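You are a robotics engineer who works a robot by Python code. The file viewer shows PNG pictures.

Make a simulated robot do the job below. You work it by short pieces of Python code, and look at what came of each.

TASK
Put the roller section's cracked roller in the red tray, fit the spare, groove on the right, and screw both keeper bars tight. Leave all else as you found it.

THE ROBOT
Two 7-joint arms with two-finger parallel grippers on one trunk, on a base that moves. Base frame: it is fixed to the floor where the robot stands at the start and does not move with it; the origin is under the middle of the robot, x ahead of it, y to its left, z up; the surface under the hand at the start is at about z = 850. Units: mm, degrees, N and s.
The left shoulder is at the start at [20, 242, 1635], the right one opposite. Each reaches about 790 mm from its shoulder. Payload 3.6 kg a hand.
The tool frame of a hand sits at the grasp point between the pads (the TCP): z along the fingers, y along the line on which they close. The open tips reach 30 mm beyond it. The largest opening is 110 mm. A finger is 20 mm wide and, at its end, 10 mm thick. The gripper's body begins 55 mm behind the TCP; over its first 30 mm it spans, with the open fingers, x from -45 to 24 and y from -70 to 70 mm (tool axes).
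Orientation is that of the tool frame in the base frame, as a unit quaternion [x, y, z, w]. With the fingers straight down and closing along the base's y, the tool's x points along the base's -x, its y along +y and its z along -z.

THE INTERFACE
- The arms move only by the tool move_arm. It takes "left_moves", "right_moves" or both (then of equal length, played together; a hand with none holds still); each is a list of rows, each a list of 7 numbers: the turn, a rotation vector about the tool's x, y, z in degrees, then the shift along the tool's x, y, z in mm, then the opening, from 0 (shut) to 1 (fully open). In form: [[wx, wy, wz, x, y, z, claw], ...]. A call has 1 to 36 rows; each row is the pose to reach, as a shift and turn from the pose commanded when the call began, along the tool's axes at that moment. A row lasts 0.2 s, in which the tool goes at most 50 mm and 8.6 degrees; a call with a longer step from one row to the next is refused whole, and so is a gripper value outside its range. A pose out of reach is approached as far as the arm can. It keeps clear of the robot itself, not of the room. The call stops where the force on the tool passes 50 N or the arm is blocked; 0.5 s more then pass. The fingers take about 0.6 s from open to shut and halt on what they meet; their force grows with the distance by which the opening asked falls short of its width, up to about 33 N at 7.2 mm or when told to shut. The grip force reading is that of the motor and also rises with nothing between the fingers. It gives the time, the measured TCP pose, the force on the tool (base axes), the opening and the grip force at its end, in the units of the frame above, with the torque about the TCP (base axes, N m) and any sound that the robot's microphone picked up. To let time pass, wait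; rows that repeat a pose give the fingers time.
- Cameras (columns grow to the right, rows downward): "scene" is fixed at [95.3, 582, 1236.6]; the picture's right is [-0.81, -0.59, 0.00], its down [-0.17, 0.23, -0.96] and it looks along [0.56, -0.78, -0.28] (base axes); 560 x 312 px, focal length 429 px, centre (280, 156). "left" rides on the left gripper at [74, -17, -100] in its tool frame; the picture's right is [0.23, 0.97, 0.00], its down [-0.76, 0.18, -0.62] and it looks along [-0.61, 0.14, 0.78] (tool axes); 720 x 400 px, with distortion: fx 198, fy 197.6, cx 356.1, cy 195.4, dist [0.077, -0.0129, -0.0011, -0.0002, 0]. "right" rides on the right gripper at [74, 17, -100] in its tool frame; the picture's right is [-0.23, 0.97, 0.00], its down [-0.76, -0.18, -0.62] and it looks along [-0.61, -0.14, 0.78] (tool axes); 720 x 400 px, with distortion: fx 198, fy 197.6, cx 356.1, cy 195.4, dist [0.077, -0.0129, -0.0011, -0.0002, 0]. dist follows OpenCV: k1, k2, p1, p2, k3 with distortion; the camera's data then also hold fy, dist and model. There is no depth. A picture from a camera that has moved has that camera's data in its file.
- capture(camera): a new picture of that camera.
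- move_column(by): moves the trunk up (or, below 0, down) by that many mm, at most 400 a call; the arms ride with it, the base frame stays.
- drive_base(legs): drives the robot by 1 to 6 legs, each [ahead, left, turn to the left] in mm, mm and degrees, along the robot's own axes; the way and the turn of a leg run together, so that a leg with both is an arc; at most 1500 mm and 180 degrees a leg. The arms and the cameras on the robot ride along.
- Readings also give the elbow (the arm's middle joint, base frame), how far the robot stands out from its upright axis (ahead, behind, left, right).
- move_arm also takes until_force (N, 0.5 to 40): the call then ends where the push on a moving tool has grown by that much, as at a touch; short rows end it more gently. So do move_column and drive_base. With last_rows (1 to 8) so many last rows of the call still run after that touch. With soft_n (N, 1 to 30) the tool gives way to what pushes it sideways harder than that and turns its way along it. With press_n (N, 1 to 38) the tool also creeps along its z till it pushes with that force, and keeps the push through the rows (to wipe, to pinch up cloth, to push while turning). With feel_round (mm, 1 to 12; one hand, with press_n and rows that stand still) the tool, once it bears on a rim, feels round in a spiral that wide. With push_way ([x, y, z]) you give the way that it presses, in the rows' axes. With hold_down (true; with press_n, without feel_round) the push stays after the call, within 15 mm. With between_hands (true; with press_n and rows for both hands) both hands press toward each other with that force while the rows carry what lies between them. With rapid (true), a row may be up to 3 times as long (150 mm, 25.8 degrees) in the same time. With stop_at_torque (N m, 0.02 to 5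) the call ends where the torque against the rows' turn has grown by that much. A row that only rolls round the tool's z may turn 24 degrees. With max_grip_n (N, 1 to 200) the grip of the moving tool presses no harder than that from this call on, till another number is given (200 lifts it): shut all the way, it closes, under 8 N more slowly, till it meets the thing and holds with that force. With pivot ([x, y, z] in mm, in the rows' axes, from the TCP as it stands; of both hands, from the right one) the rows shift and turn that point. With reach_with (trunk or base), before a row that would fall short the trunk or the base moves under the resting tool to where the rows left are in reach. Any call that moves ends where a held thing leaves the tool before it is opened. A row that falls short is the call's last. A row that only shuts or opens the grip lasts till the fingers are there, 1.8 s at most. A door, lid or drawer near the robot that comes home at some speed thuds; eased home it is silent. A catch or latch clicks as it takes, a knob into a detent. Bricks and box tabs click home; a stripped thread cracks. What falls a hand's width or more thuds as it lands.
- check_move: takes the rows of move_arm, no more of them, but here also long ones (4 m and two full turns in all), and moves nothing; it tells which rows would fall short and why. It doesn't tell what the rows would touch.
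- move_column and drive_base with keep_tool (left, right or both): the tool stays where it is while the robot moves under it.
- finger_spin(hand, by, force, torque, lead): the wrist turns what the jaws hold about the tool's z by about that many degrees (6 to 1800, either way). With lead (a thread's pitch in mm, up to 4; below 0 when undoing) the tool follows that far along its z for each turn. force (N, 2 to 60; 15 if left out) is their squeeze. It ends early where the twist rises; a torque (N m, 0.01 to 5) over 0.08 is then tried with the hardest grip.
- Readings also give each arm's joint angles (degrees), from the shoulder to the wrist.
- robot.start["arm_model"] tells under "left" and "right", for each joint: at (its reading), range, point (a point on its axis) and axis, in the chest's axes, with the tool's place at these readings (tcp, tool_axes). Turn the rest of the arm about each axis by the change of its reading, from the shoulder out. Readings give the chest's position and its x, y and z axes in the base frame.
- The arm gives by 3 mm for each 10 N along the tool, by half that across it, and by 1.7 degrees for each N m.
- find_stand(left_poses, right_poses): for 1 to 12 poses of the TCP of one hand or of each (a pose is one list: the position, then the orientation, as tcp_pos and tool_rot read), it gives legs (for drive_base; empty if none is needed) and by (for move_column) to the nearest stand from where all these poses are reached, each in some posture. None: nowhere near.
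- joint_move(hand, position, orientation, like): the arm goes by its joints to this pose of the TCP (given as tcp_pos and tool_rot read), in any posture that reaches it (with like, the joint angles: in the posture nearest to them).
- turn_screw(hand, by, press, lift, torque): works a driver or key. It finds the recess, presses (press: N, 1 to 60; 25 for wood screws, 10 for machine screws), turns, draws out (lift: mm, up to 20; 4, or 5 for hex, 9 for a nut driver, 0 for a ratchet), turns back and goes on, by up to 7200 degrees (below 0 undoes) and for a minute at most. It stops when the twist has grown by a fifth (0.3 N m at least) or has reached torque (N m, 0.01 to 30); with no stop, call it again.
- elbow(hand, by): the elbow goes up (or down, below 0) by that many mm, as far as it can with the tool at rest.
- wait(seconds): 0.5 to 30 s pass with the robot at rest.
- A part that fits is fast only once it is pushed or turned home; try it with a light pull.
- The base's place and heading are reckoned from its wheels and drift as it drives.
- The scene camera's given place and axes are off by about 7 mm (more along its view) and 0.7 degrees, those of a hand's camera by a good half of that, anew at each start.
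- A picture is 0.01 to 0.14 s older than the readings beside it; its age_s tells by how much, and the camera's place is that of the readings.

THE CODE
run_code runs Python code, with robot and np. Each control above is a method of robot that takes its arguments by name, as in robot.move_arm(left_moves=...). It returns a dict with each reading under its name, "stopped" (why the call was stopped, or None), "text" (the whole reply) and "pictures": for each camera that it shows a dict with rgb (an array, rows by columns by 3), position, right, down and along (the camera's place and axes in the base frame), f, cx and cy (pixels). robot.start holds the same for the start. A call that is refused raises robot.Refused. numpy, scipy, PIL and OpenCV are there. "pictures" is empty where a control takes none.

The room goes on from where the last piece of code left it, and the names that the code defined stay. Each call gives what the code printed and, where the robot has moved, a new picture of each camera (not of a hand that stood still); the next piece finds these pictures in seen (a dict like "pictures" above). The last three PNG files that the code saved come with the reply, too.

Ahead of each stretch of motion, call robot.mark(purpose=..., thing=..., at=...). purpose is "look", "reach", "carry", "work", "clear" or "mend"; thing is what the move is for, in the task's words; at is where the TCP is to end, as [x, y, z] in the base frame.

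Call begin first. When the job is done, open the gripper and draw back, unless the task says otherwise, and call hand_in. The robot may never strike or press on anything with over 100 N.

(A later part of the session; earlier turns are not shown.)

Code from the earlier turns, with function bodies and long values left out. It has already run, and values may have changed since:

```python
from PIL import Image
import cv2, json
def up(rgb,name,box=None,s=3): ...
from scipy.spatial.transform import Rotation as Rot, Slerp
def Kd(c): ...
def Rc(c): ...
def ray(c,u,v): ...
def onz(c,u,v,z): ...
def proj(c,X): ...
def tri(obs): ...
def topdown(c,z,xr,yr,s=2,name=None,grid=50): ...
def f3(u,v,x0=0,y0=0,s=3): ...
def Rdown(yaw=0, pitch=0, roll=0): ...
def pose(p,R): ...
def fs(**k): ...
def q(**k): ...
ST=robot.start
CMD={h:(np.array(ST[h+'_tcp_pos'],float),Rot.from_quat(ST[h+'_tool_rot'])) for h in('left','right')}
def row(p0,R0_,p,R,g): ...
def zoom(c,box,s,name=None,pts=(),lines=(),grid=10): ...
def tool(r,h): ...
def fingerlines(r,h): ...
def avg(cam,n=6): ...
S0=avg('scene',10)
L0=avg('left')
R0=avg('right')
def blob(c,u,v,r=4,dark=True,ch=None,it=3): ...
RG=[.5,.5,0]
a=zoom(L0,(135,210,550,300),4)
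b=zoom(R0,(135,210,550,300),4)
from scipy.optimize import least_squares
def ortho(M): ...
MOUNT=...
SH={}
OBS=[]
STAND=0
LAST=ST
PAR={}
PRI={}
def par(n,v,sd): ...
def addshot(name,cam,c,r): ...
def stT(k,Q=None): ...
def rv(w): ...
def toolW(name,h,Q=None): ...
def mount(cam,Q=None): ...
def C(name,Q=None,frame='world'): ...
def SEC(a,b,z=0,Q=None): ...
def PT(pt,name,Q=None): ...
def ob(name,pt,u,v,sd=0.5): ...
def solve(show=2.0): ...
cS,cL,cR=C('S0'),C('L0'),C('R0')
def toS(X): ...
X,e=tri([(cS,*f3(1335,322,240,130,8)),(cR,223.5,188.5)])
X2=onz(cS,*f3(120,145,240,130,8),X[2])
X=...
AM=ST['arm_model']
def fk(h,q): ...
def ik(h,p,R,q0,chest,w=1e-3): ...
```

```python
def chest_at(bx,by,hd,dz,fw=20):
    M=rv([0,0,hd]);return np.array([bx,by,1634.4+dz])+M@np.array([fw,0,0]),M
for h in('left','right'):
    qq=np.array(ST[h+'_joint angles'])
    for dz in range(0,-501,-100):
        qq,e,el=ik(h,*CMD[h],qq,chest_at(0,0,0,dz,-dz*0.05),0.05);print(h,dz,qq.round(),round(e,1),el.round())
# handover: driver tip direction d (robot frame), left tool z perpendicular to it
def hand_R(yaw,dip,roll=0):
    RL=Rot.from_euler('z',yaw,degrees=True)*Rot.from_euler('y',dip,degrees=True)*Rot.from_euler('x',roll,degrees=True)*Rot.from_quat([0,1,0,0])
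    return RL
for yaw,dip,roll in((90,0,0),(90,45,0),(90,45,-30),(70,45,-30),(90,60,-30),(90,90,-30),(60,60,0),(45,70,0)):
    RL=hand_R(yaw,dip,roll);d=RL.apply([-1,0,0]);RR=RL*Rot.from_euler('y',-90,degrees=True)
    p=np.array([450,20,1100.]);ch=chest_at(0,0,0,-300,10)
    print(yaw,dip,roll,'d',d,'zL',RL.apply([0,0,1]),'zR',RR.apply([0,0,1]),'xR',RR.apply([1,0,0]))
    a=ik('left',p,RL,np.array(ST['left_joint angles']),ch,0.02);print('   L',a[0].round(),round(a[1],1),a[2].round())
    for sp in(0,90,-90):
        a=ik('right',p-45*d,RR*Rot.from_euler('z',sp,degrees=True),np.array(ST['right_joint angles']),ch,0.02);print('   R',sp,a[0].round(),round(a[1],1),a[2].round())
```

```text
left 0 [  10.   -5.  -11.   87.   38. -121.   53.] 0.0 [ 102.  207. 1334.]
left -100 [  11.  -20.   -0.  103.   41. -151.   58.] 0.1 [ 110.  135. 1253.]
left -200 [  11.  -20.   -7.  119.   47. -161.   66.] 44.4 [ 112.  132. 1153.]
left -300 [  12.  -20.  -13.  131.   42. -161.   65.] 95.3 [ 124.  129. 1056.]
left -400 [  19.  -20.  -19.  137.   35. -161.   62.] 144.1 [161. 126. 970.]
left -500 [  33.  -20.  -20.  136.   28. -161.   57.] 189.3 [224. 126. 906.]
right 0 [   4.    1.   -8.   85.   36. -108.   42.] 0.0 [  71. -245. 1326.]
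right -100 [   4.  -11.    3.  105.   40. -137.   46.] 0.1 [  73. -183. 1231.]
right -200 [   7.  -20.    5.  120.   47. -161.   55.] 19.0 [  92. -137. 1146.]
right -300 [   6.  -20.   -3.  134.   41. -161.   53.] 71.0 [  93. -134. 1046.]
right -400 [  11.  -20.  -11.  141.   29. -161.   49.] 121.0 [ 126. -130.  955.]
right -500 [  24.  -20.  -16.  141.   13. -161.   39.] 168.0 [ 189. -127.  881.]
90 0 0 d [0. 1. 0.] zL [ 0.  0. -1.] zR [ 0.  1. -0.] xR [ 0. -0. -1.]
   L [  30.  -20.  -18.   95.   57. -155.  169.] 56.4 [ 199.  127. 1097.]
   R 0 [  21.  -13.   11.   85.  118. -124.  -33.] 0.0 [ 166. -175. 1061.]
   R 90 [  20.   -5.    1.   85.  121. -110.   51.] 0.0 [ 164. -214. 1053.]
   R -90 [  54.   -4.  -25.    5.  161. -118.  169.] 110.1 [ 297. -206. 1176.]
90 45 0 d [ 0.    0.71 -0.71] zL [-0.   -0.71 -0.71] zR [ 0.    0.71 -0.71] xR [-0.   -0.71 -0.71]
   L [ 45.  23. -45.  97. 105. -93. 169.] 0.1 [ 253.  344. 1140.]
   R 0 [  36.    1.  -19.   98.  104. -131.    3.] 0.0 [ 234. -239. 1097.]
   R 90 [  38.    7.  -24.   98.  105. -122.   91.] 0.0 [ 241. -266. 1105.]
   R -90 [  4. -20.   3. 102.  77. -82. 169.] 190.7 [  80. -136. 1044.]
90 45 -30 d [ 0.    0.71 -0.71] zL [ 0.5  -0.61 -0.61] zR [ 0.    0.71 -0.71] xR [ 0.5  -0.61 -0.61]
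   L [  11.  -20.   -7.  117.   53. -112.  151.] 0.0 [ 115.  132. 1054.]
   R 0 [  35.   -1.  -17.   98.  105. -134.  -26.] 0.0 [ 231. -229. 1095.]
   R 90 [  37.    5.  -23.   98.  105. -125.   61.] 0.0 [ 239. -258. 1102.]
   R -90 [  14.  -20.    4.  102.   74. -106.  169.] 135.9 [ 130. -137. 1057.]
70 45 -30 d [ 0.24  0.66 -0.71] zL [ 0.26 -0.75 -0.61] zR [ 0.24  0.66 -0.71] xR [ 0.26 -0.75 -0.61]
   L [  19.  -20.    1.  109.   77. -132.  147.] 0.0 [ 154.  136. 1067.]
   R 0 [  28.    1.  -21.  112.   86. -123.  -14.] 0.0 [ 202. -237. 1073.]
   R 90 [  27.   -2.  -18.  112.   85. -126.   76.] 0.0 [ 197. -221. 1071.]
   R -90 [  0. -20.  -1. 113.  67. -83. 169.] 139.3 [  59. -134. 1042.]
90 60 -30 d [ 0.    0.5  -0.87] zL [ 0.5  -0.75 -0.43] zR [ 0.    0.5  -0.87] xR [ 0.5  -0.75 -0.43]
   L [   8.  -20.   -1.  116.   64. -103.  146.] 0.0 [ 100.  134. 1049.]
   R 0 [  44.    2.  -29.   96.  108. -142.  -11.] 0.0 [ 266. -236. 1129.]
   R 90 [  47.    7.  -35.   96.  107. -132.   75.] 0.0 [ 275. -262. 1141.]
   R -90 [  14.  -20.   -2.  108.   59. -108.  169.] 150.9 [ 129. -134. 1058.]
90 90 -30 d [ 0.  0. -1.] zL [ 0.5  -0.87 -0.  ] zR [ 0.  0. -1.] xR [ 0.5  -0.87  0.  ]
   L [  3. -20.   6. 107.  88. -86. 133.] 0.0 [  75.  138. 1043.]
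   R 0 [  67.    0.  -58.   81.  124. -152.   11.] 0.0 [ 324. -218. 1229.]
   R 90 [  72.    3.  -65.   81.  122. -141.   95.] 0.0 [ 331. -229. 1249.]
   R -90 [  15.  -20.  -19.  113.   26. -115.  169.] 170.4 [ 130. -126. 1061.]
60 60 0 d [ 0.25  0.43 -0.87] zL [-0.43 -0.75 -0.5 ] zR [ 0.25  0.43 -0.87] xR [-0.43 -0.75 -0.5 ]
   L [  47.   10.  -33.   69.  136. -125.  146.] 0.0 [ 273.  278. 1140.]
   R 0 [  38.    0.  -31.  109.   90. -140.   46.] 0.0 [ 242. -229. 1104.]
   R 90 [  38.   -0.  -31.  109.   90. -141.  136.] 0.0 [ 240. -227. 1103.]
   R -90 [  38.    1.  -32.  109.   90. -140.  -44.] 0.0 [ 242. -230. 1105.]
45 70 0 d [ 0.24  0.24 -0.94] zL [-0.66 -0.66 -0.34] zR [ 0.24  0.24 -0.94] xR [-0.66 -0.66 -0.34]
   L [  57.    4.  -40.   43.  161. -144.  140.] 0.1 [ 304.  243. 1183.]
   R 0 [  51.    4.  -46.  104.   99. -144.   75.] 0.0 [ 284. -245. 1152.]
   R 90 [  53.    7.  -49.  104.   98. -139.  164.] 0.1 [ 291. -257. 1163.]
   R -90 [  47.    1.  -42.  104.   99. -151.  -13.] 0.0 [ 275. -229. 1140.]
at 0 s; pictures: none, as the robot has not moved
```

```python
def nrm(a): a=np.array(a,float);return a/np.linalg.norm(a)
def sp1(w,u,v):
    u=u-w*(w@u);v=v-w*(w@v);return np.degrees(np.arctan2(w@np.cross(u,v),u@v))
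def dec3(w1,w2,w3,R):
    u=w3;v=R@w3;c=w1@w2;al=(c*(w2@u)-w1@v)/(c*c-1);be=(c*(w1@v)-w2@u)/(c*c-1);x=np.cross(w1,w2)
    g2=(1-al*al-be*be-2*al*be*c)/(x@x)
    if g2<0: return []
    o=[]
    for g in(np.sqrt(g2),-np.sqrt(g2)):
        z=al*w1+be*w2+g*x;t2=sp1(w2,u,z);t1=sp1(w1,z,v);R3=rv(w2*t2).T@rv(w1*t1).T@R
        e=nrm(np.cross(w3,w2));o.append(np.array([t1,t2,sp1(w3,e,R3@e)]))
    return o
def wrap(a): return (a+180)%360-180
def allik(h,p,R,chest,step=5):
    m=AM[h];ax=np.array([nrm(a) for a in m['axis']]);pt=np.array(m['point']);at=np.array(m['at']);rg=np.array(m['range'])
    cp,cM=chest;pl=cM.T@(np.array(p)-cp);Rl=cM.T@R.as_matrix();T0=ortho(np.array(m['tool_axes']).T)
    S=pt[1];W=pl-190*Rl[:,2];D=np.linalg.norm(W-S)
    qs=np.linspace(14,144,27);Ws=np.array([rv(ax[3]*(a-at[3]))@(pt[5]-pt[3])+pt[3] for a in qs]);ds=np.linalg.norm(Ws-S,axis=1)
    if D>ds[0] or D<ds[-1]: return [],D
    q4=np.interp(D,ds[::-1],qs[::-1]);R4=rv(ax[3]*(q4-at[3]));w0=nrm(R4@(pt[5]-pt[3])+pt[3]-S);e0=pt[3]-S;n0=nrm(e0-w0*(w0@e0))
    F0=np.array([w0,n0,np.cross(w0,n0)]).T;w=nrm(W-S);dn=nrm(np.array([0,0,-1.])+w*w[2]);out=[]
    for ps in range(-60,151,step):
        n=rv(w*ps*(1 if h=='left' else -1))@dn;Rs=np.array([w,n,np.cross(w,n)]).T@F0.T
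        for a in dec3(*ax[:3],Rs):
            for b in dec3(*ax[4:],R4.T@Rs.T@Rl@T0.T):
                qq=wrap(np.concatenate([a,[q4-at[3]],b])+at);mg=np.minimum(qq-rg[:,0],rg[:,1]-qq).min()
                if mg>0: out.append((mg,ps,qq,cM@(S+Rs@e0)+cp))
    return out,D
def rep(n,h,p,R,ch):
    o,D=allik(h,p,R,ch);s='%-14s D=%.0f '%(n,D)
    for sg in(-1,1):
        k=[a for a in o if a[2][5]*sg>0]
        if k:
            b=max(k,key=lambda a:a[0]);s+='| %+d sw[%d,%d] best %d mg %.0f %s el%s '%(sg,min(a[1] for a in k),max(a[1] for a in k),b[1],b[0],b[2].round().astype(int),b[3].round().astype(int))
    print(s)
def SW(a,b,z): X=SEC(a,b);X[2]=z;return X
def stand(a,b,rel,dz): X=SEC(a,b);return chest_at(X[0],X[1],6+rel,dz,np.interp(-dz,[0,300,450,550,650],[0,5,20,50,135]))
for dz in(-350,-420,-500):
    print('A',dz);ch=stand(-460,80,-45,dz)
    rep('driver','left',[845,214,883],Rdown(8.5),ch);rep('above','left',[835,214,1000],Rdown(8.5),ch)
for dz in(-200,-280,-350,-420):
    print('B',dz);ch=stand(-460,80,10,dz)
    for y in(6,45):
        rep('Lscrew','right',SW(0,232,1100),Rdown(y),ch);rep('Rscrew','right',SW(0,-232,1100),Rdown(y),ch)
for dz in(-280,-350,-420):
    print('M',dz);ch=stand(-460,-170,-40,dz)
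    for n,X,R in(('Lbar',SW(0,232,945),Rdown(6)),('Lpark',SW(0,290,885),Rdown(6)),('Rbar',SW(0,-232,945),Rdown(6)),('Rpark',SW(20,-330,885),Rdown(6)),('roller-',SW(-32,0,925),Rdown(-84)),('roller-up',SW(-32,0,1020),Rdown(-84)),('tray',SW(87,392,890),Rdown(6)),('spare',SW(73,-415,900),Rdown(8))):
        rep(n,'left',X,R,ch)
```

```text
28  77  35  90 103 133] el[ 573  123 1110] 
above          D=563 | -1 sw[-60,145] best 75 mg 48 [  64   70  -53   53  114 -116   66] el[ 554  281 1174] | +1 sw[-60,80] best -60 mg 38 [ 74  23  70  53  74 126 112] el[ 579   85 1148] 
A -500
driver         D=563 | -1 sw[-60,145] best 75 mg 51 [  54   69  -45   53  110 -111   62] el[ 562  274 1075] | +1 sw[-60,75] best -60 mg 43 [ 70  24  73  53  78 121 115] el[ 590   80 1049] 
above          D=553 | -1 sw[-60,140] best 80 mg 36 [  92   75  -80   58  128 -124   73] el[ 560  290 1143] | +1 sw[-60,150] best -60 mg 22 [ 81  24  64  58  59 142  97] el[ 598   71 1104] 
B -200
Lscrew         D=571 | -1 sw[10,145] best 80 mg 13 [ 72 -10 -90  48 104 -97  99] el[ 440  -94 1343] | +1 sw[20,145] best 80 mg 13 [  72  -10  -90   48 -135   97 -140] el[ 440  -94 1343] 
Rscrew         D=428 | -1 sw[-55,150] best 65 mg 43 [  25   55  -29  101   99 -119   76] el[ 355 -460 1272] | +1 sw[-55,150] best 115 mg 18 [  99   63 -129  101 -111   69 -152] el[ 415 -466 1441] 
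Lscrew         D=571 | -1 sw[10,145] best 80 mg 13 [ 72 -10 -90  48 104 -97  60] el[ 440  -94 1343] | +1 sw[10,125] best 20 mg 3 [ 51 -20 -39  48 157 123 151] el[ 381  -69 1272] 
Rscrew         D=428 | -1 sw[-55,150] best 65 mg 43 [  25   55  -29  101   99 -119   37] el[ 355 -460 1272] | +1 sw[-55,150] best 80 mg 20 [  39   63  -51  101 -144  104  149] el[ 371 -479 1322] 
B -280
Lscrew         D=555 | -1 sw[15,150] best 85 mg 16 [  82   -7  -90   57  115 -105  107] el[ 460 -105 1311] | +1 sw[60,150] best 85 mg 16 [  82   -7  -90   57 -131  105 -139] el[ 460 -105 1311] 
Rscrew         D=407 | -1 sw[-55,150] best 70 mg 38 [  38   63  -36  106  115 -126   86] el[ 373 -479 1245] | +1 sw[-55,150] best 135 mg 17 [ -47  130   15  106  -85   56 -154] el[ 415 -430 1475] 
Lscrew         D=555 | -1 sw[15,150] best 85 mg 16 [  82   -7  -90   57  115 -105   68] el[ 460 -105 1311] | +1 sw[15,130] best 30 mg 6 [ 59 -16 -45  57 158 140 147] el[ 409  -76 1220] 
Rscrew         D=407 | -1 sw[-55,150] best 70 mg 38 [  38   63  -36  106  115 -126   47] el[ 373 -479 1245] | +1 sw[-55,150] best 80 mg 23 [  51   68  -54  106 -141  114  147] el[ 378 -489 1281] 
B -350
Lscrew         D=547 | -1 sw[30,145] best 90 mg 17 [  90   -6  -90   61  126 -110  112] el[ 472 -109 1287] | +1 sw[30,150] best 90 mg 17 [  90   -6  -90   61 -125  110 -139] el[ 472 -109 1287] 
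Rscrew         D=397 | -1 sw[60,150] best 80 mg 35 [  67   71  -61  109  128 -123   88] el[ 387 -493 1248] | +1 sw[65,150] best 125 mg 12 [ -36  125   19  109  -89   73 -160] el[ 388 -456 1418] 
Lscrew         D=547 | -1 sw[30,145] best 90 mg 17 [  90   -6  -90   61  126 -110   73] el[ 472 -109 1287] | +1 sw[30,70] best 35 mg 7 [ 66 -16 -45  61 152 157 138] el[ 431  -74 1184] 
Rscrew         D=397 | -1 sw[60,150] best 80 mg 35 [  67   71  -61  109  128 -123   49] el[ 387 -493 1248] | +1 sw[65,150] best 80 mg 27 [  67   71  -61  109 -137  123  144] el[ 387 -493 1248] 
B -420
Lscrew         D=547 | -1 sw[50,135] best 95 mg 18 [  99   -5  -90   61  137 -115  115] el[ 475 -108 1265] | +1 sw[65,150] best 95 mg 18 [  99   -5  -90   61 -120  115 -141] el[ 475 -108 1265] 
Rscrew         D=397 | -1 sw[65,145] best 95 mg 26 [ 125   71 -118  109  138 -112   82] el[ 384 -494 1275] | +1 sw[70,140] best 120 mg 5 [ -26  124   20  109  -88   85 -167] el[ 369 -463 1367] 
Lscrew         D=547 | -1 sw[50,135] best 95 mg 18 [  99   -5  -90   61  137 -115   76] el[ 475 -108 1265] | +1 sw[65,75] best 70 mg 6 [  87   -8  -69   61 -155  137  166] el[ 474  -98 1211] 
Rscrew         D=397 | -1 sw[65,145] best 95 mg 26 [ 125   71 -118  109  138 -112   43] el[ 384 -494 1275] | +1 sw[70,145] best 80 mg 30 [  87   72  -72  109 -134  131  140] el[ 395 -493 1217] 
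M -280
Lbar           D=429 | -1 sw[-60,150] best 150 mg 39 [  43  106 -108  100  103  -30   36] el[ 410  194 1394] | +1 sw[-60,150] best -55 mg 37 [ 43  14 108 100  96 116  61] el[ 498 -114 1132] 
Lpark          D=494 | -1 sw[-60,115] best 35 mg 45 [ -21   22   65   81   65 -112   14] el[ 286   80 1090] | +1 sw[-60,110] best -35 mg 41 [ 24  19 106  81 115 112  75] el[ 441  -43 1090] 
Rbar           D=429 | -1 sw[-30,135] best 50 mg 43 [  23   35  -38  101   83 -120  118] el[ 475  -22 1119] | +1 sw[-30,135] best 105 mg 36 [  75   47 -111  101 -128   72  -99] el[ 580  -40 1283] 
Rpark          D=530 | -1 sw[-35,140] best 85 mg 50 [ 57  27 -89  68  89 -80 109] el[ 546 -131 1197] | +1 sw[0,140] best 100 mg 42 [  66   26 -105   68 -122   69 -110] el[ 560 -146 1229] 
roller-        D=349 | -1 sw[-30,125] best 15 mg 24 [ -15    4   31  120   65 -140  -22] el[ 251  -27 1048] | +1 sw[-30,125] best 15 mg 24 [-15   4  31 120 137 140  50] el[ 251  -27 1048] 
roller-up      D=292 | -1 sw[40,150] best 50 mg 11 [ -25   37   23  133  104 -145   19] el[ 322  119 1123] | +1 sw[40,135] best 85 mg 11 [ -44   66   22  133 -151  102  129] el[ 387  187 1250] 
tray           D=607 
spare          D=609 
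M -350
Lbar           D=397 | -1 sw[-60,150] best -60 mg 35 [  51   18  104  109  -11 -126  -44] el[ 534 -114 1098] | +1 sw[-60,150] best -60 mg 35 [ 51  18 104 109  81 126  48] el[ 534 -114 1098] 
Lpark          D=458 | -1 sw[-60,150] best -45 mg 40 [  34   22  107   92    3 -124  -36] el[ 487  -54 1050] | +1 sw[-60,110] best -45 mg 40 [ 34  22 107  92  97 124  58] el[ 487  -54 1050] 
Rbar           D=392 | -1 sw[35,130] best 60 mg 34 [  34   44  -46  110   99 -126  132] el[ 520   -9 1097] | +1 sw[40,130] best 100 mg 34 [  80   52 -106  110 -129   83 -103] el[ 584  -19 1239] 
Rpark          D=492 | -1 sw[-30,140] best 85 mg 54 [ 63  33 -88  82  95 -89 118] el[ 570 -111 1160] | +1 sw[-30,140] best 100 mg 41 [  74   31 -105   82 -123   77 -107] el[ 583 -126 1201] 
roller-        D=302 | -1 sw[-35,150] best 40 mg 13 [ -23   26   25  131   97 -150   12] el[ 296   79 1022] | +1 sw[-35,150] best 90 mg 13 [ -46   67   17  131 -151   94  134] el[ 396  184 1186] 
roller-up      D=261 | -1 sw[55,150] best 60 mg 4 [ -29   51   31  140  125 -148   35] el[ 367  155 1110] | +1 sw[70,150] best 70 mg 4 [ -37   58   34  140 -160  131  111] el[ 377  176 1151] 
tray           D=578 | -1 sw[-60,135] best -35 mg 42 [  22   49  104   44    2 -107  -26] el[ 477   85 1113] | +1 sw[-60,135] best -35 mg 42 [ 22  49 104  44 113 107  86] el[ 477   85 1113] 
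spare          D=577 | -1 sw[-45,140] best 85 mg 36 [ 69  13 -88  45 103 -88 101] el[ 547 -220 1176] | +1 sw[-10,140] best 90 mg 36 [  71   13  -93   45 -123   85 -129] el[ 549 -222 1183] 
M -420
Lbar           D=375 | -1 sw[-60,150] best -60 mg 25 [  56   22   96  114  -10 -139  -40] el[ 559 -105 1056] | +1 sw[-60,95] best -60 mg 25 [ 56  22  96 114  63 139  33] el[ 559 -105 1056] 
Lpark          D=430 | -1 sw[-60,150] best -60 mg 39 [  49   29  107  100  -13 -125  -48] el[ 546  -56 1040] | +1 sw[-60,150] best -60 mg 39 [ 49  29 107 100  80 125  45] el[ 546  -56 1040] 
Rbar           D=365 | -1 sw[50,135] best 65 mg 27 [  45   49  -50  117  115 -133  143] el[ 554   -8 1072] | +1 sw[65,135] best 90 mg 27 [  77   56  -90  117 -133  101 -110] el[ 585   -1 1171] 
Rpark          D=459 | -1 sw[-25,140] best 95 mg 48 [ 78  36 -99  92 106 -89 124] el[ 596 -107 1156] | +1 sw[-25,140] best 100 mg 42 [  83   36 -105   92 -121   84 -106] el[ 599 -112 1172] 
roller-        D=264 | -1 sw[55,150] best 55 mg 5 [ -28   43   30  139  120 -152   32] el[ 347  136 1011] | +1 sw[70,140] best 75 mg 5 [ -43   59   33  139 -157  121  117] el[ 373  180 1090] 
roller-up      D=245 | -1 sw[65,150] best 65 mg 1 [ -34   62   46  143  146 -151   46] el[ 403  172 1096] | +1 sw[65,150] best 65 mg 1 [ -34   62   46  143 -160  151  100] el[ 403  172 1096] 
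tray           D=557 | -1 sw[-60,150] best -45 mg 44 [  34   51  103   56   -3 -120  -27] el[ 510   69 1065] | +1 sw[-60,150] best -45 mg 44 [ 34  51 103  56  95 120  71] el[ 510   69 1065] 
spare          D=551 | -1 sw[-30,145] best 90 mg 42 [ 78  19 -92  59 112 -94 111] el[ 577 -199 1149] | +1 sw[-30,145] best 95 mg 42 [  80   19  -97   59 -120   91 -124] el[ 579 -201 1160]
at 0 s; pictures: none, as the robot has not moved
```

```python
def cm(**k):
    try: print(robot.check_move(**k)['text'][:900])
    except robot.Refused as e: print('refused',e)
for h in('left','right'):
    p,R=CMD[h]
    cm(**{h+'_moves':[row(p,R,p+[0,0,z],R,1) for z in range(50,451,50)]})
p,R=CMD['left']
cm(left_moves=[row(p,R,[370,560,z],Rdown(47),1) for z in range(1150,1551,50)])
for dz in(-350,-380):
    ch=stand(-460,80,-45,dz);print(ch[0]+ch[1]@[20,242,0])
    rep('driver','left',[845,214,883],Rdown(8.5),ch)
fs(left_poses=[pose([845,214,883],Rdown(8.5)),pose([835,214,1100],Rdown(8.5))])
```

```text
every row is in reach
every row is in reach
every row is in reach
[ 272.72  142.97 1284.4 ]
driver         D=615 
[ 275.05  141.09 1254.4 ]
driver         D=603 
legs: [[75.0, 150.0, 0.0], [0.0, 0.0, -60.0]]
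by: -500.0
at 0 s; pictures: scene
```

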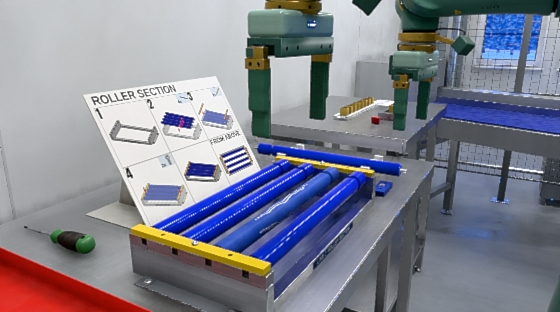

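```python
def show(r,hs=('left','right')):
    global LAST;LAST=r
    print('t',r.get('time'),'stopped:',r['stopped'],'| base',r.get('robot x, y, heading'),'chest',r.get('chest position'))
    for h in hs: print(' ',h,r[h+'_tcp_pos'],r[h+'_tool_rot'],'F',r[h+'_wrist_force'],'T',r[h+'_torque'],'w',r[h+'_grip_width'],'gf',r[h+'_grasp_force'],'q',np.round(r[h+'_joint angles']).astype(int),'el',r[h+'_elbow'])
    ex={k:v for k,v in r.items() if k not in ST}
    if ex: print('  extra',ex)
robot.mark(purpose='reach',thing='screwdriver',at=[845,214,883])
r=robot.move_column(by=-400,keep_tool='both');show(r);print(r['text'])
```

```text
t 0.8 stopped: None | base [-2.0, -1.0, -0.0] chest [0.5, 0.9, 1630.2]
  left [385.2, 146.7, 1155.0] [0.0, 1.0, 0.0, 0.001] F [-0.2, -0.1, 0.0] T [-0.01, -0.02, 0.02] w 109.9 gf 0.2 q [  10   -6  -11   88   39 -122   54] el [100.6, 203.9, 1330.0]
  right [356.0, -206.5, 1099.9] [0.001, 1.0, 0.001, 0.0] F [-0.3, 0.2, 0.1] T [0.0, 0.0, 0.0] w 109.7 gf 0.0 q [   4    1   -8   86   37 -109   43] el [70.0, -242.5, 1322.6]
  extra {'left hand out of reach, approached as far as the arm can': 'row 1'}
time: 0.8
left_tcp_pos: [385.2, 146.7, 1155.0]
left_tool_rot: [0.0, 1.0, 0.0, 0.001]
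left_wrist_force: [-0.2, -0.1, 0.0]
left_torque: [-0.01, -0.02, 0.02]
left_grip_width: 109.9
left_grasp_force: 0.2
left_joint angles: [9.9, -5.7, -10.9, 87.9, 38.6, -122.3, 53.5]
left_elbow: [100.6, 203.9, 1330.0]
left hand out of reach, approached as far as the arm can: row 1
right_tcp_pos: [356.0, -206.5, 1099.9]
right_tool_rot: [0.001, 1.0, 0.001, 0.0]
right_wrist_force: [-0.3, 0.2, 0.1]
right_torque: [0.0, 0.0, 0.0]
right_grip_width: 109.7
right_grasp_force: 0.0
right_joint angles: [4.0, 1.2, -7.7, 85.9, 36.8, -109.0, 42.7]
right_elbow: [70.0, -242.5, 1322.6]
trunk travel left (down, up): [-744.0, 19.0]
robot x, y, heading: [-2.0, -1.0, -0.0]
stands out: [444.0, 270.0, 300.0, 298.0]
chest position: [0.5, 0.9, 1630.2]
chest axes: [[1.0, 0.0, -0.0001], [0.0, 1.0, 0.0], [0.0001, 0.0, 1.0]]
at 1 s; pictures: scene
```

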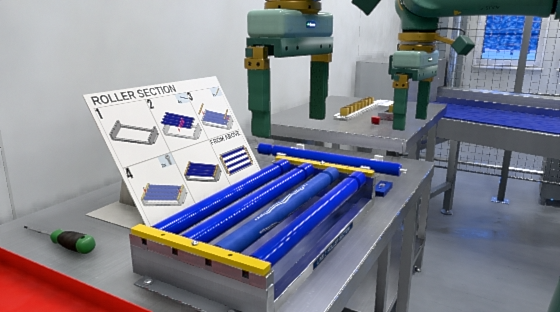

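```python
ch=chest_at(0,0,0,-400,15);res=[]
def best(h,p,R,ch,lo=40,hi=100):
    o,D=allik(h,p,R,ch,10);k=[a for a in o if a[2][5]<0 and lo<=a[1]<=hi]
    return max(k,key=lambda a:a[0]) if k else None
for yaw in(70,90,110):
  for dip in(40,55,70):
    for roll in(0,-20,-40):
      for p in([430,-20,1100.],[500,-20,1100.]):
        RL=hand_R(yaw,dip,roll);d=RL.apply([-1,0,0]);RR=RL*Rot.from_euler('y',-90,degrees=True);p=np.array(p)
        a=best('left',p,RL,ch);b=best('right',p-45*d,RR,ch)
        if a and b: res.append((min(a[0],b[0]),yaw,dip,roll,p,a,b))
res.sort(key=lambda a:-a[0])
for m,yaw,dip,roll,p,a,b in res[:14]: print(round(m),yaw,dip,roll,p,a[1],a[2].round(),a[3].round(),b[1],b[2].round(),b[3].round())
```

```text
40 70 70 -40 [ 500.  -20. 1100.] 100 [  90.   35. -105.  104.   20.   -1. -126.] [ 305.  399. 1226.] 70 [  84.   21.  -66.   89.  122. -112.   -7.] [ 335. -328. 1217.]
35 70 70 -20 [ 500.  -20. 1100.] 60 [ 60.  27. -58.  87. 128. -59. 137.] [ 294.  359. 1104.] 70 [  84.   21.  -66.   89.  122. -112.   13.] [ 335. -328. 1217.]
34 70 70 -20 [ 430.  -20. 1100.] 80 [ 72.  38. -80. 106. 130. -35. 133.] [ 285.  413. 1157.] 70 [  82.   25.  -64.  107.  124. -115.   27.] [ 327. -351. 1207.]
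32 90 40 -40 [ 500.  -20. 1100.] 90 [  88.   27.  -92.  112.   58.  -65. -136.] [ 325.  358. 1222.] 40 [  58.   22.  -35.   89.  122. -107.  -44.] [ 299. -341. 1098.]
31 70 55 -20 [ 500.  -20. 1100.] 80 [ 79.  30. -80.  90. 127. -53. 141.] [ 316.  371. 1184.] 50 [  66.   23.  -45.   99.  111. -111.    9.] [ 313. -343. 1133.]
31 90 70 0 [ 430.  -20. 1100.] 80 [ 72.  38. -80. 105. 131. -38. 141.] [ 288.  411. 1159.] 70 [  83.   25.  -65.  101.  131. -115.   23.] [ 328. -348. 1210.]
30 90 55 -40 [ 500.  -20. 1100.] 80 [  75.   31.  -83.  114.   45.  -55. -134.] [ 308.  380. 1166.] 50 [  69.   21.  -46.   87.  124. -115.  -34.] [ 322. -331. 1148.]
30 90 70 -40 [ 500.  -20. 1100.] 70 [  61.   33.  -73.  114.   32.  -43. -133.] [ 282.  387. 1109.] 60 [  80.   16.  -57.   81.  128. -125.  -25.] [ 339. -305. 1195.]
28 110 70 -20 [ 500.  -20. 1100.] 60 [  54.   29.  -62.  114.   45.  -52. -141.] [ 274.  371. 1079.] 60 [  82.   13.  -58.   71.  136. -131.  -24.] [ 343. -287. 1206.]
28 90 70 0 [ 500.  -20. 1100.] 60 [ 61.  26. -58.  86. 129. -62. 144.] [ 297.  356. 1107.] 60 [  80.   16.  -57.   81.  128. -125.   15.] [ 339. -305. 1195.]
28 70 55 -20 [ 430.  -20. 1100.] 100 [  96.   35. -103.  108.  127.  -29.  140.] [ 304.  400. 1256.] 40 [  56.   19.  -36.  116.  116. -129.   28.] [ 296. -330. 1086.]
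27 70 40 -20 [ 500.  -20. 1100.] 100 [  98.   26. -101.   91.  127.  -48.  145.] [ 325.  354. 1269.] 40 [ 52.  24. -33. 106. 102. -99.  -3.] [ 279. -354. 1074.]
27 110 55 -20 [ 500.  -20. 1100.] 70 [  69.   28.  -71.  112.   60.  -66. -137.] [ 306.  365. 1138.] 40 [  70.   11.  -39.   71.  136. -137.  -25.] [ 334. -284. 1151.]
27 110 55 -40 [ 500.  -20. 1100.] 40 [  44.   11.  -52.  116.   35.  -95. -135.] [ 265.  279. 1026.] 40 [  70.   11.  -39.   71.  136. -137.  -45.] [ 334. -284. 1151.]
at 1 s; pictures: none, as the robot has not moved
```

```python
def leg_to(x,y,hd):
    x0,y0,h0=LAST['robot x, y, heading'];d=rv([0,0,-h0])[:2,:2]@np.array([x-x0,y-y0]);t=np.radians(hd-h0)
    if abs(t)>1e-4: d=np.linalg.solve(np.array([[np.sin(t),-(1-np.cos(t))],[1-np.cos(t),np.sin(t)]])/t,d)
    return [float(d[0]),float(d[1]),float(hd-h0)]
def newstand():
    global STAND;STAND+=1;par('st%d'%STAND,PAR['st%d'%(STAND-1)],[10,10,2])
robot.mark(purpose='reach',thing='screwdriver',at=[845,214,883])
l=leg_to(80,40,-45);print(l)
r=robot.drive_base(legs=[l]);show(r);newstand();print(r['stands out'],r['chest axes'])
```

```text
[61.64021246577095, 71.0717621070047, -45.0]
t 3.8 stopped: None | base [82.3, 42.6, -43.2] chest [82.1, 40.2, 1630.8]
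  left [463.1, -114.6, 1154.0] [0.369, 0.93, 0.0, -0.001] F [-0.4, 0.0, 0.4] T [0.0, 0.01, 0.02] w 109.9 gf 0.1 q [  11   -2  -16   88   44 -122   58] el [314.7, 135.1, 1328.0]
  right [201.2, -353.0, 1100.4] [0.368, 0.93, 0.0, -0.001] F [0.9, -0.5, -0.4] T [0.01, 0.01, 0.01] w 109.7 gf 0.2 q [   4    1   -8   86   37 -109   43] el [-33.9, -184.8, 1322.5]
[444.0, 326.0, 297.0, 297.0] [[0.7287, -0.6848, -0.0007], [0.6848, 0.7287, -0.0003], [0.0007, -0.0003, 1.0]]
at 4 s; pictures: scene, right, left
```

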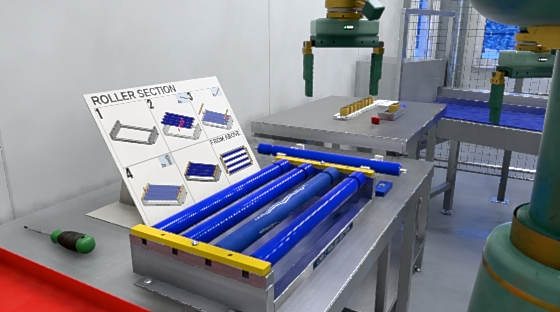

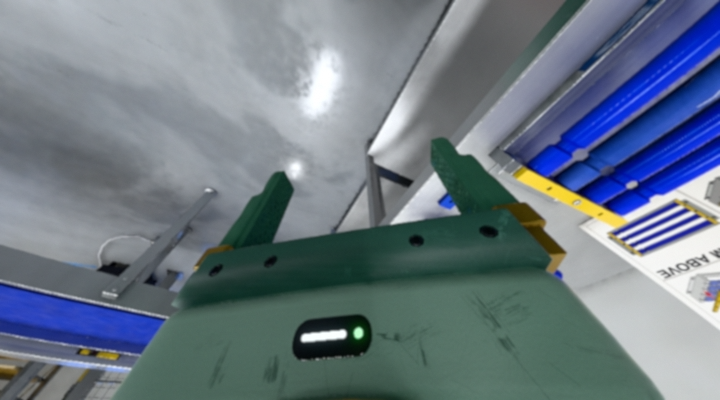

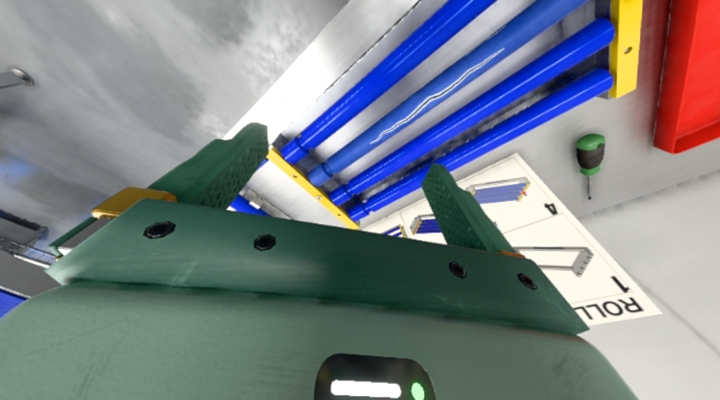

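```python
def snap(tag,cams=('scene','left','right'),n=4):
    for cam in cams: addshot(cam[0].upper()+str(tag),cam,avg(cam,n),LAST)
def secpts(): return [PT(('hole',s,k),None) for s in(1,-1) for k in(1,-1)]+[PT(('screw',s),None) for s in(1,-1)]+[PT(('corner',s,k,j),None) for s in(1,-1) for k in(1,-1) for j in(1,-1)]
def hcat(ims,name):
    H=max(i.shape[0] for i in ims);Image.fromarray(np.hstack([np.pad(i,((0,H-i.shape[0]),(0,4),(0,0))) for i in ims])).save(name)
snap(1)
hcat([zoom(C('L1'),(560,0,680,210),5,pts=secpts()),zoom(C('L1'),(240,135,380,240),7,pts=secpts())],'a.png')
zoom(C('R1'),(490,140,720,270),7,'b.png',pts=secpts())
hcat([zoom(C('S1'),(290,20,400,105),8,pts=[PT(('tip','left',a,b),'S1') for a in(1,-1) for b in(1,-1)]),zoom(C('S1'),(485,45,560,125),8,pts=[PT(('tip','right',a,b),'S1') for a in(1,-1) for b in(1,-1)])],'c.png')
```

```text
at 4 s; pictures: a.png, b.png, c.png
```

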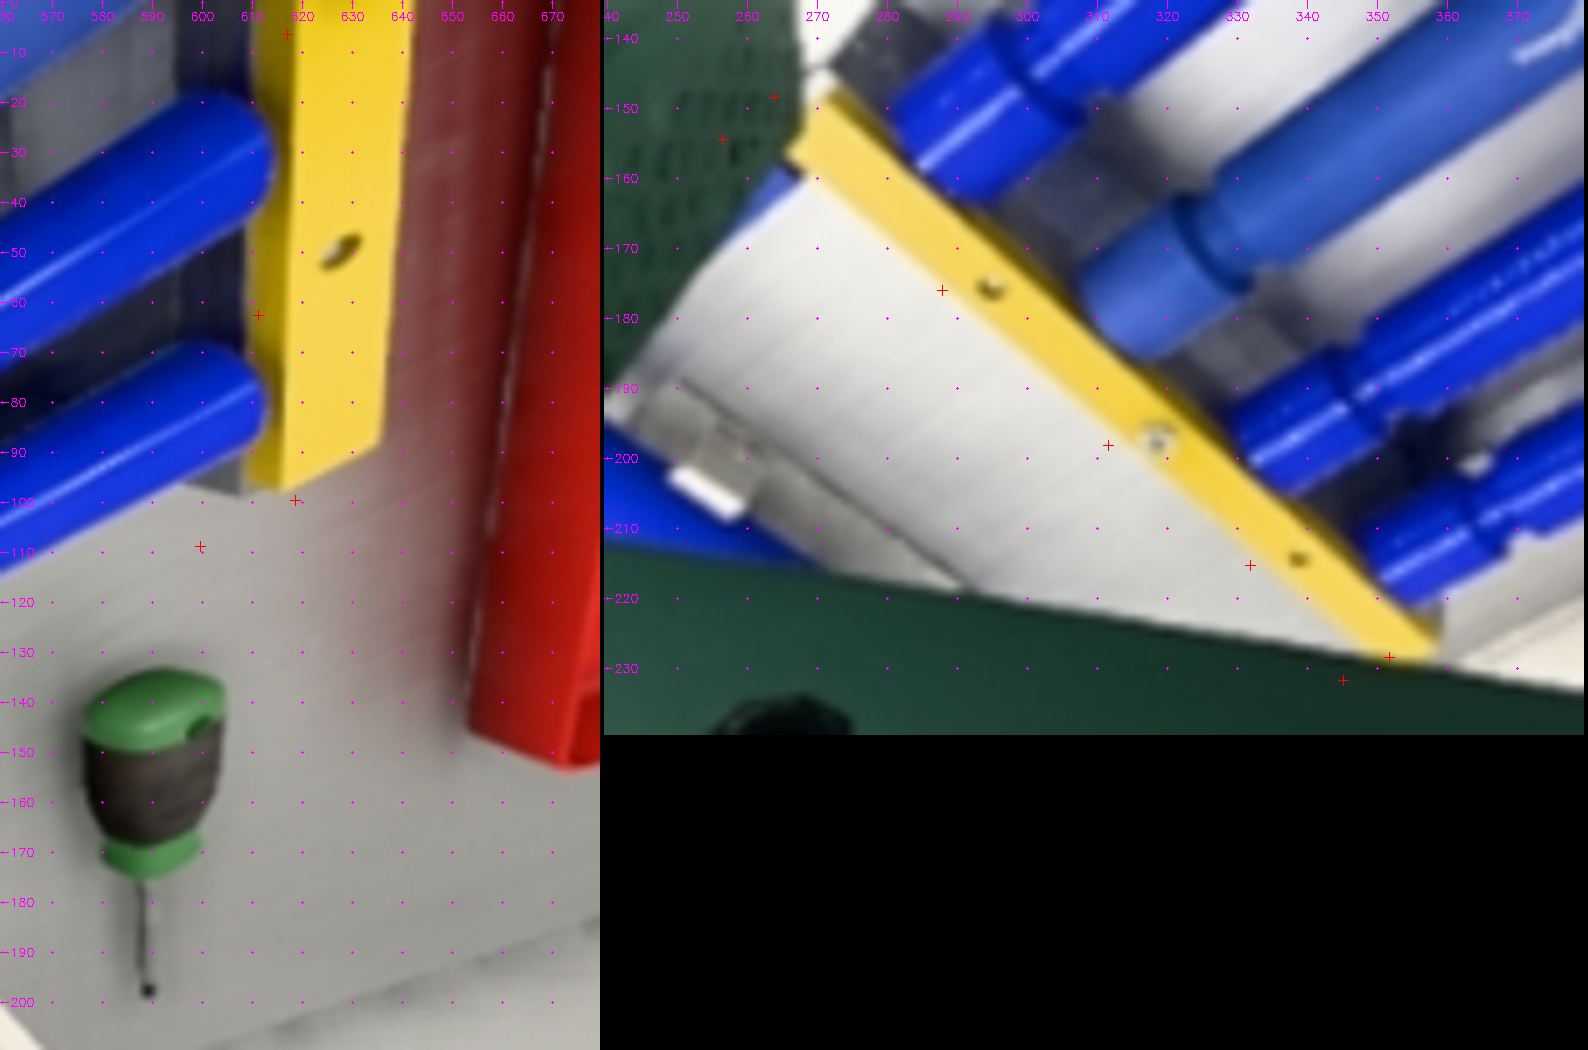

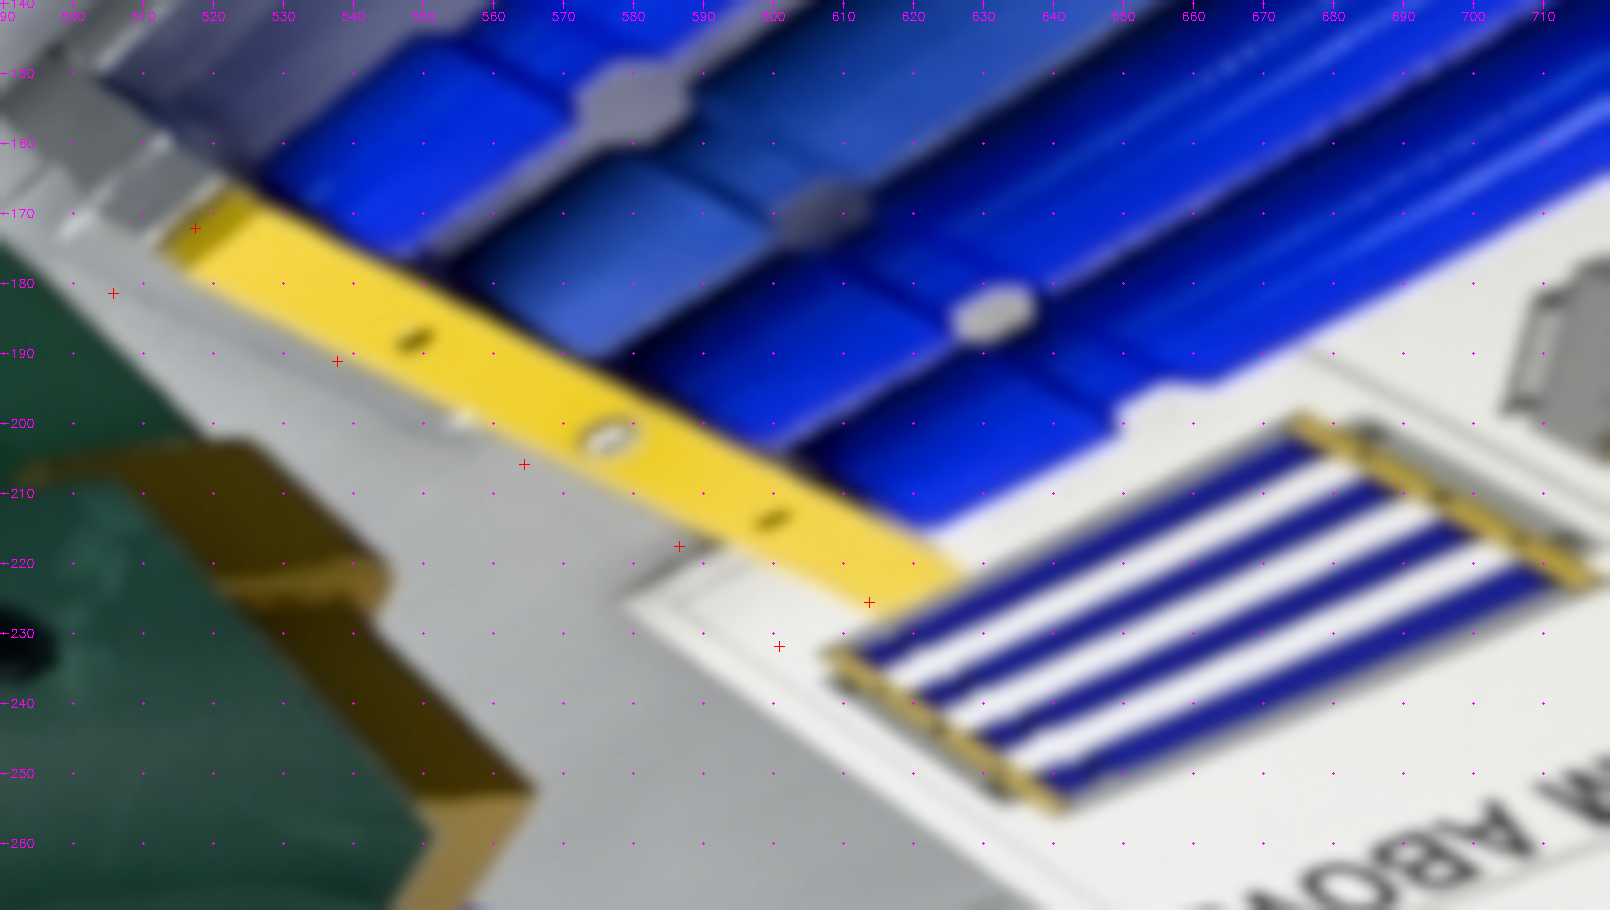

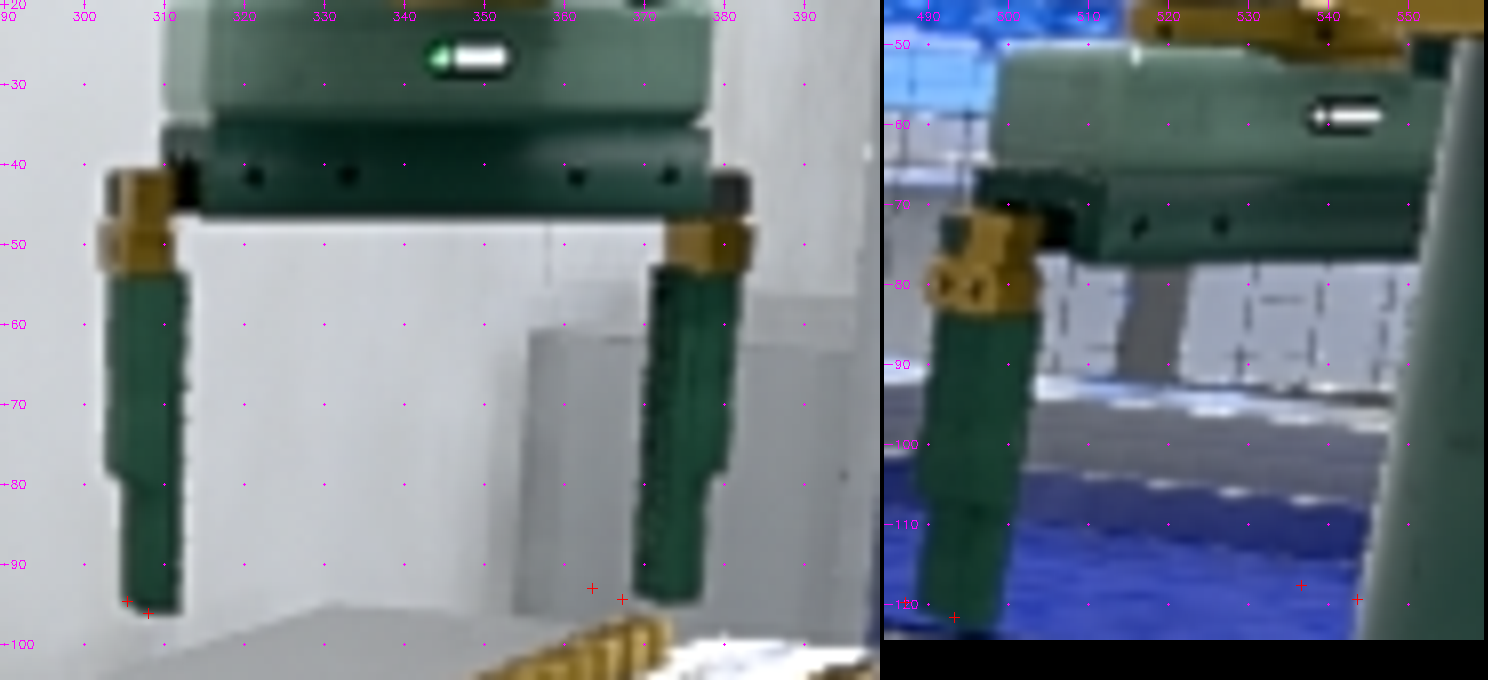

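```python
ob('L1',('hole',1,1),627.8,50,.4);ob('L1',('corner',1,1,1),635.8,88,.7);ob('L1',('corner',1,1,-1),616,97.8,.7)
ob('L1',('hole',-1,-1),294.9,175.6,.3);ob('L1',('hole',-1,1),338.8,214.3,.3);ob('L1',('screw',-1),318.7,197.4,.5);ob('L1',('corner',-1,1,-1),358.5,227,1)
ob('R1',('hole',-1,-1),548.9,188.1,.4);ob('R1',('hole',-1,1),600,213.7,.4);ob('R1',('screw',-1),576.6,202.2,.7)
ob('R1',('corner',-1,-1,1),527.3,168.8,1);ob('R1',('corner',-1,-1,-1),515.3,178,1);ob('R1',('corner',-1,1,1),628,221.7,1);ob('R1',('corner',-1,1,-1),615,228.5,1)
for k,(u,v) in zip((2,1,-1,-2),[(321.2,41.5),(332.9,41.4),(361.6,41.5),(373.2,41.3)]): ob('S1',('gh','left',k),u,v,.35)
for k,(u,v) in zip((2,1),[(516.3,72.7),(526.6,72.5)]): ob('S1',('gh','right',k),u,v,.35)
solve()
cS,cL=C('S0'),C('L1')
for n,a,b in(('card tl',(83,94.3),(662.5,314)),('tip',f3(218,308,10,205,14),(589.2,197.5)),('hang hole',f3(1018,452,10,205,14),(599.3,145)),('butt c',f3(1060,550,10,205,14),(590.3,143.5)),('collar',f3(665,435,10,205,14),(589.6,168.5))):
    print(n,tri([(cS,*a),(cL,*b)]))
print('card bl',onz(cL,516.5,153,850))
```

```text
cam_scene [ 0.01 -0.67  0.02  0.28 -4.14 17.45] +- [0.12 0.13 0.09 1.42 1.59 1.87]
cam_left [ 0.35 -0.24  0.18  2.07  2.9  12.1 ] +- [0.13 0.11 0.09 0.21 0.4  0.57]
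cam_right [-0.01  0.03  0.14  0.39  0.17 -3.58] +- [0.15 0.11 0.1  0.24 0.44 0.61]
sec [561.81 -58.12   5.87 929.8 ] +- [1.04 0.73 0.12 0.96]
dim [ 63.82 231.3  124.77   9.63   2.61] +- [0.26 0.61 0.51 0.25 0.45]
gh [ 22.59  24.96  45.5  -62.4    9.2 ] +- [0.42 0.18 0.29 0.53 0.3 ]
st1 [ 0.28 -0.94 -1.53] +- [0.74 1.34 0.13]
  res L1 ('corner', -1, 1, -1) [-5.99  3.56]
cost 32.74342280483828 73
card tl (array([ 898.68,  107.38, 1113.71]), array([1., 1.]))
tip (array([973.76, 220.73, 854.03]), array([0.29, 0.29]))
hang hole (array([790.68, 205.12, 879.81]), array([0.12, 0.12]))
butt c (array([791.54, 201.75, 865.36]), array([1.43, 1.43]))
collar (array([868.43, 210.99, 860.63]), array([0.95, 0.95]))
card bl [756.8  95.  850. ]
at 4 s; pictures: none, as the robot has not moved
```

```python
OBS[:]=[o for o in OBS if not(o[0]=='L1' and o[1]==('corner',-1,1,-1))]
for dz in(-300,-400):
  ch=chest_at(0,0,0,dz,10)
  for yaw in(70,85,100):
    for p in([450,0,1090.],[520,0,1090.],[480,-60,1090.]):
        RL=hand_R(yaw,90,0);d=RL.apply([-1,0,0]);RR=RL*Rot.from_euler('y',-90,degrees=True);p=np.array(p)
        a=best('left',p,RL,ch,20);b=best('right',p-45*d,RR,ch,20)
        if a and b: print(dz,yaw,p,round(a[0]),a[1],a[2].round(),a[3].round(),round(b[0]),b[1],b[2].round(),b[3].round())
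def chest(r=None):
    r=r or LAST;return np.array(r['chest position']),ortho(np.array(r['chest axes']).T)
cp,cM=chest()
for dz in(0,-200,-400):
    ch=(cp+[0,0,dz],cM)
    for h,p,R in(('left',[760,215,1130],Rdown(7.5)),('right',cp*[1,1,0]+cM@[470,-130,1190],Rdown(-43.2-10))):
        o,D=allik(h,p,R,ch,10);print(dz,h,round(D),[(a[1],round(a[0]),a[2].round().tolist()) for a in o if a[2][5]<0 and a[1] in(60,80) and a[2][1]<90])
```

```text
-300 70 [ 450.    0. 1090.] 19 20 [  37.    5.  -24.   61.  145. -113.  130.] [ 237.  258. 1100.] 33 90 [  89.   10.  -91.   84.  124. -108.   39.] [ 342. -268. 1330.]
-300 70 [ 480.  -60. 1090.] 20 20 [  47.   -3.  -28.   40.  143. -109.  120.] [ 275.  209. 1143.] 41 80 [  82.   18.  -81.   84.  122. -118.   35.] [ 334. -308. 1299.]
-300 85 [ 450.    0. 1090.] 32 20 [ 27.   9. -22.  78. 132. -90. 126.] [ 192.  279. 1069.] 33 90 [  89.   10.  -91.   84.  124. -108.   24.] [ 342. -268. 1330.]
-300 85 [ 520.    0. 1090.] 27 20 [ 41.   4. -23.  52. 137. -96. 119.] [ 256.  254. 1118.] 26 90 [  89.    3.  -90.   61.  124. -108.    8.] [ 343. -229. 1330.]
-300 85 [ 480.  -60. 1090.] 27 30 [ 38.   7. -37.  64. 137. -77. 115.] [ 239.  261. 1102.] 41 80 [  82.   18.  -81.   84.  122. -118.   20.] [ 334. -308. 1299.]
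-300 100 [ 450.    0. 1090.] 40 30 [ 21.  17. -31.  91. 122. -59. 120.] [ 162.  321. 1062.] 33 90 [  89.   10.  -91.   84.  124. -108.    9.] [ 342. -268. 1330.]
-300 100 [ 520.    0. 1090.] 33 30 [ 33.  13. -31.  71. 131. -65. 114.] [ 219.  295. 1090.] 26 90 [  89.    3.  -90.   61.  124. -108.   -7.] [ 343. -229. 1330.]
-300 100 [ 480.  -60. 1090.] 37 100 [  71.   23. -109.   80. -127.  -37.   38.] [ 309.  339. 1231.] 41 80 [  82.   18.  -81.   84.  122. -118.    5.] [ 334. -308. 1299.]
-400 70 [ 450.    0. 1090.] 19 20 [  40.    7.  -22.   75.  145. -108.  145.] [ 251.  268. 1014.] 26 80 [  92.    8.  -76.   81.  138. -132.   52.] [ 342. -259. 1253.]
-400 70 [ 520.    0. 1090.] 19 100 [  80.   15. -102.   45. -145.  -96.  101.] [ 333.  293. 1174.] 25 90 [  98.    2.  -86.   57.  136. -121.   28.] [ 339. -221. 1282.]
-400 70 [ 480.  -60. 1090.] 22 20 [  48.   -1.  -27.   60.  142. -104.  137.] [ 280.  226. 1046.] 26 80 [  92.   16.  -76.   81.  138. -132.   43.] [ 337. -301. 1253.]
-400 85 [ 450.    0. 1090.] 31 30 [ 34.  16. -29.  91. 133. -79. 138.] [223. 316. 999.] 26 80 [  92.    8.  -76.   81.  138. -132.   37.] [ 342. -259. 1253.]
-400 85 [ 520.    0. 1090.] 30 20 [ 44.   7. -21.  68. 134. -93. 136.] [ 265.  267. 1029.] 25 90 [  98.    2.  -86.   57.  136. -121.   13.] [ 339. -221. 1282.]
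-400 85 [ 480.  -60. 1090.] 32 30 [ 42.   9. -35.  79. 131. -74. 132.] [ 255.  273. 1020.] 26 80 [  92.   16.  -76.   81.  138. -132.   28.] [ 337. -301. 1253.]
-400 100 [ 450.    0. 1090.] 40 50 [ 37.  31. -46. 104. 124. -41. 131.] [ 215.  384. 1025.] 26 80 [  92.    8.  -76.   81.  138. -132.   22.] [ 342. -259. 1253.]
-400 100 [ 520.    0. 1090.] 38 30 [ 38.  15. -29.  85. 122. -64. 134.] [ 237.  308. 1009.] 25 90 [  98.    2.  -86.   57.  136. -121.   -2.] [ 339. -221. 1282.]
-400 100 [ 480.  -60. 1090.] 41 50 [ 45.  22. -53.  93. 123. -36. 128.] [ 254.  336. 1037.] 26 80 [  92.   16.  -76.   81.  138. -132.   13.] [ 337. -301. 1253.]
0 left 587 [(60, 35, [28.0, 44.0, -19.0, 37.0, 75.0, -82.0, 47.0]), (80, 35, [32.0, 50.0, -41.0, 37.0, 90.0, -74.0, 48.0])]
0 right 529 [(60, 41, [48.0, 18.0, -66.0, 69.0, 81.0, -99.0, 85.0]), (80, 44, [59.0, 21.0, -87.0, 69.0, 90.0, -86.0, 86.0])]
-200 left 510 [(60, 43, [19.0, 61.0, -4.0, 75.0, 100.0, -121.0, 82.0]), (80, 57, [27.0, 72.0, -27.0, 75.0, 107.0, -105.0, 78.0])]
-200 right 468 [(60, 28, [63.0, 24.0, -60.0, 89.0, 115.0, -136.0, 116.0]), (80, 48, [77.0, 28.0, -81.0, 89.0, 116.0, -114.0, 107.0])]
-400 left 506 [(60, 5, [57.0, 74.0, -27.0, 77.0, 143.0, -159.0, 115.0]), (80, 27, [104.0, 81.0, -89.0, 77.0, 137.0, -131.0, 95.0])]
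-400 right 488 [(80, 14, [98.0, 25.0, -75.0, 83.0, 150.0, -141.0, 125.0])]
at 4 s; pictures: none, as the robot has not moved
```

```python
def jm(h,p,R,sw=80):
    o,D=allik(h,p,R,chest(),5);k=[a for a in o if a[2][5]<0 and a[2][1]<100]
    b=min(k,key=lambda a:abs(a[1]-sw)-0.01*a[0]);print('like',b[2].round(),'mg',b[0])
    r=robot.joint_move(hand=h,position=[float(a) for a in p],orientation=[float(a) for a in R.as_quat()],like=[float(a) for a in b[2]]);show(r,(h,));return r
robot.mark(purpose='reach',thing='screwdriver',at=[760,215,1130])
r=jm('left',[760,215,1130],Rdown(7.5),85)
cp,cM=chest();pR=cp*[1,1,0]+cM@[450,-170,1130]
robot.mark(purpose='reach',thing='screwdriver handover',at=[float(a) for a in pR])
r=jm('right',pR,Rdown(-43.2),85)
```

```text
like [ 34.  51. -47.  37.  94. -73.  48.] mg 35.149032899328176
t 6.0 stopped: None | base [82.1, 42.6, -43.1] chest [82.6, 40.1, 1632.1]
  left [759.8, 215.9, 1130.2] [-0.066, 0.998, 0.001, 0.0] F [-0.6, 0.4, 0.5] T [-0.04, 0.01, 0.0] w 109.9 gf 0.2 q [ 33  50 -44  37  92 -73  48] el [516.9, 275.5, 1464.7]
like [ 54.  24. -91.  65.  86. -75.  69.] mg 46.57174674597894
t 8.5 stopped: None | base [82.1, 42.6, -43.1] chest [81.8, 40.5, 1632.2]
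  right [295.8, -392.6, 1129.2] [0.367, 0.93, -0.001, 0.002] F [0.2, -0.6, -0.5] T [0.01, 0.0, 0.03] w 109.7 gf 0.0 q [ 53  24 -89  65  85 -76  69] el [39.5, -385.9, 1450.7]
at 9 s; pictures: scene, right, left
```

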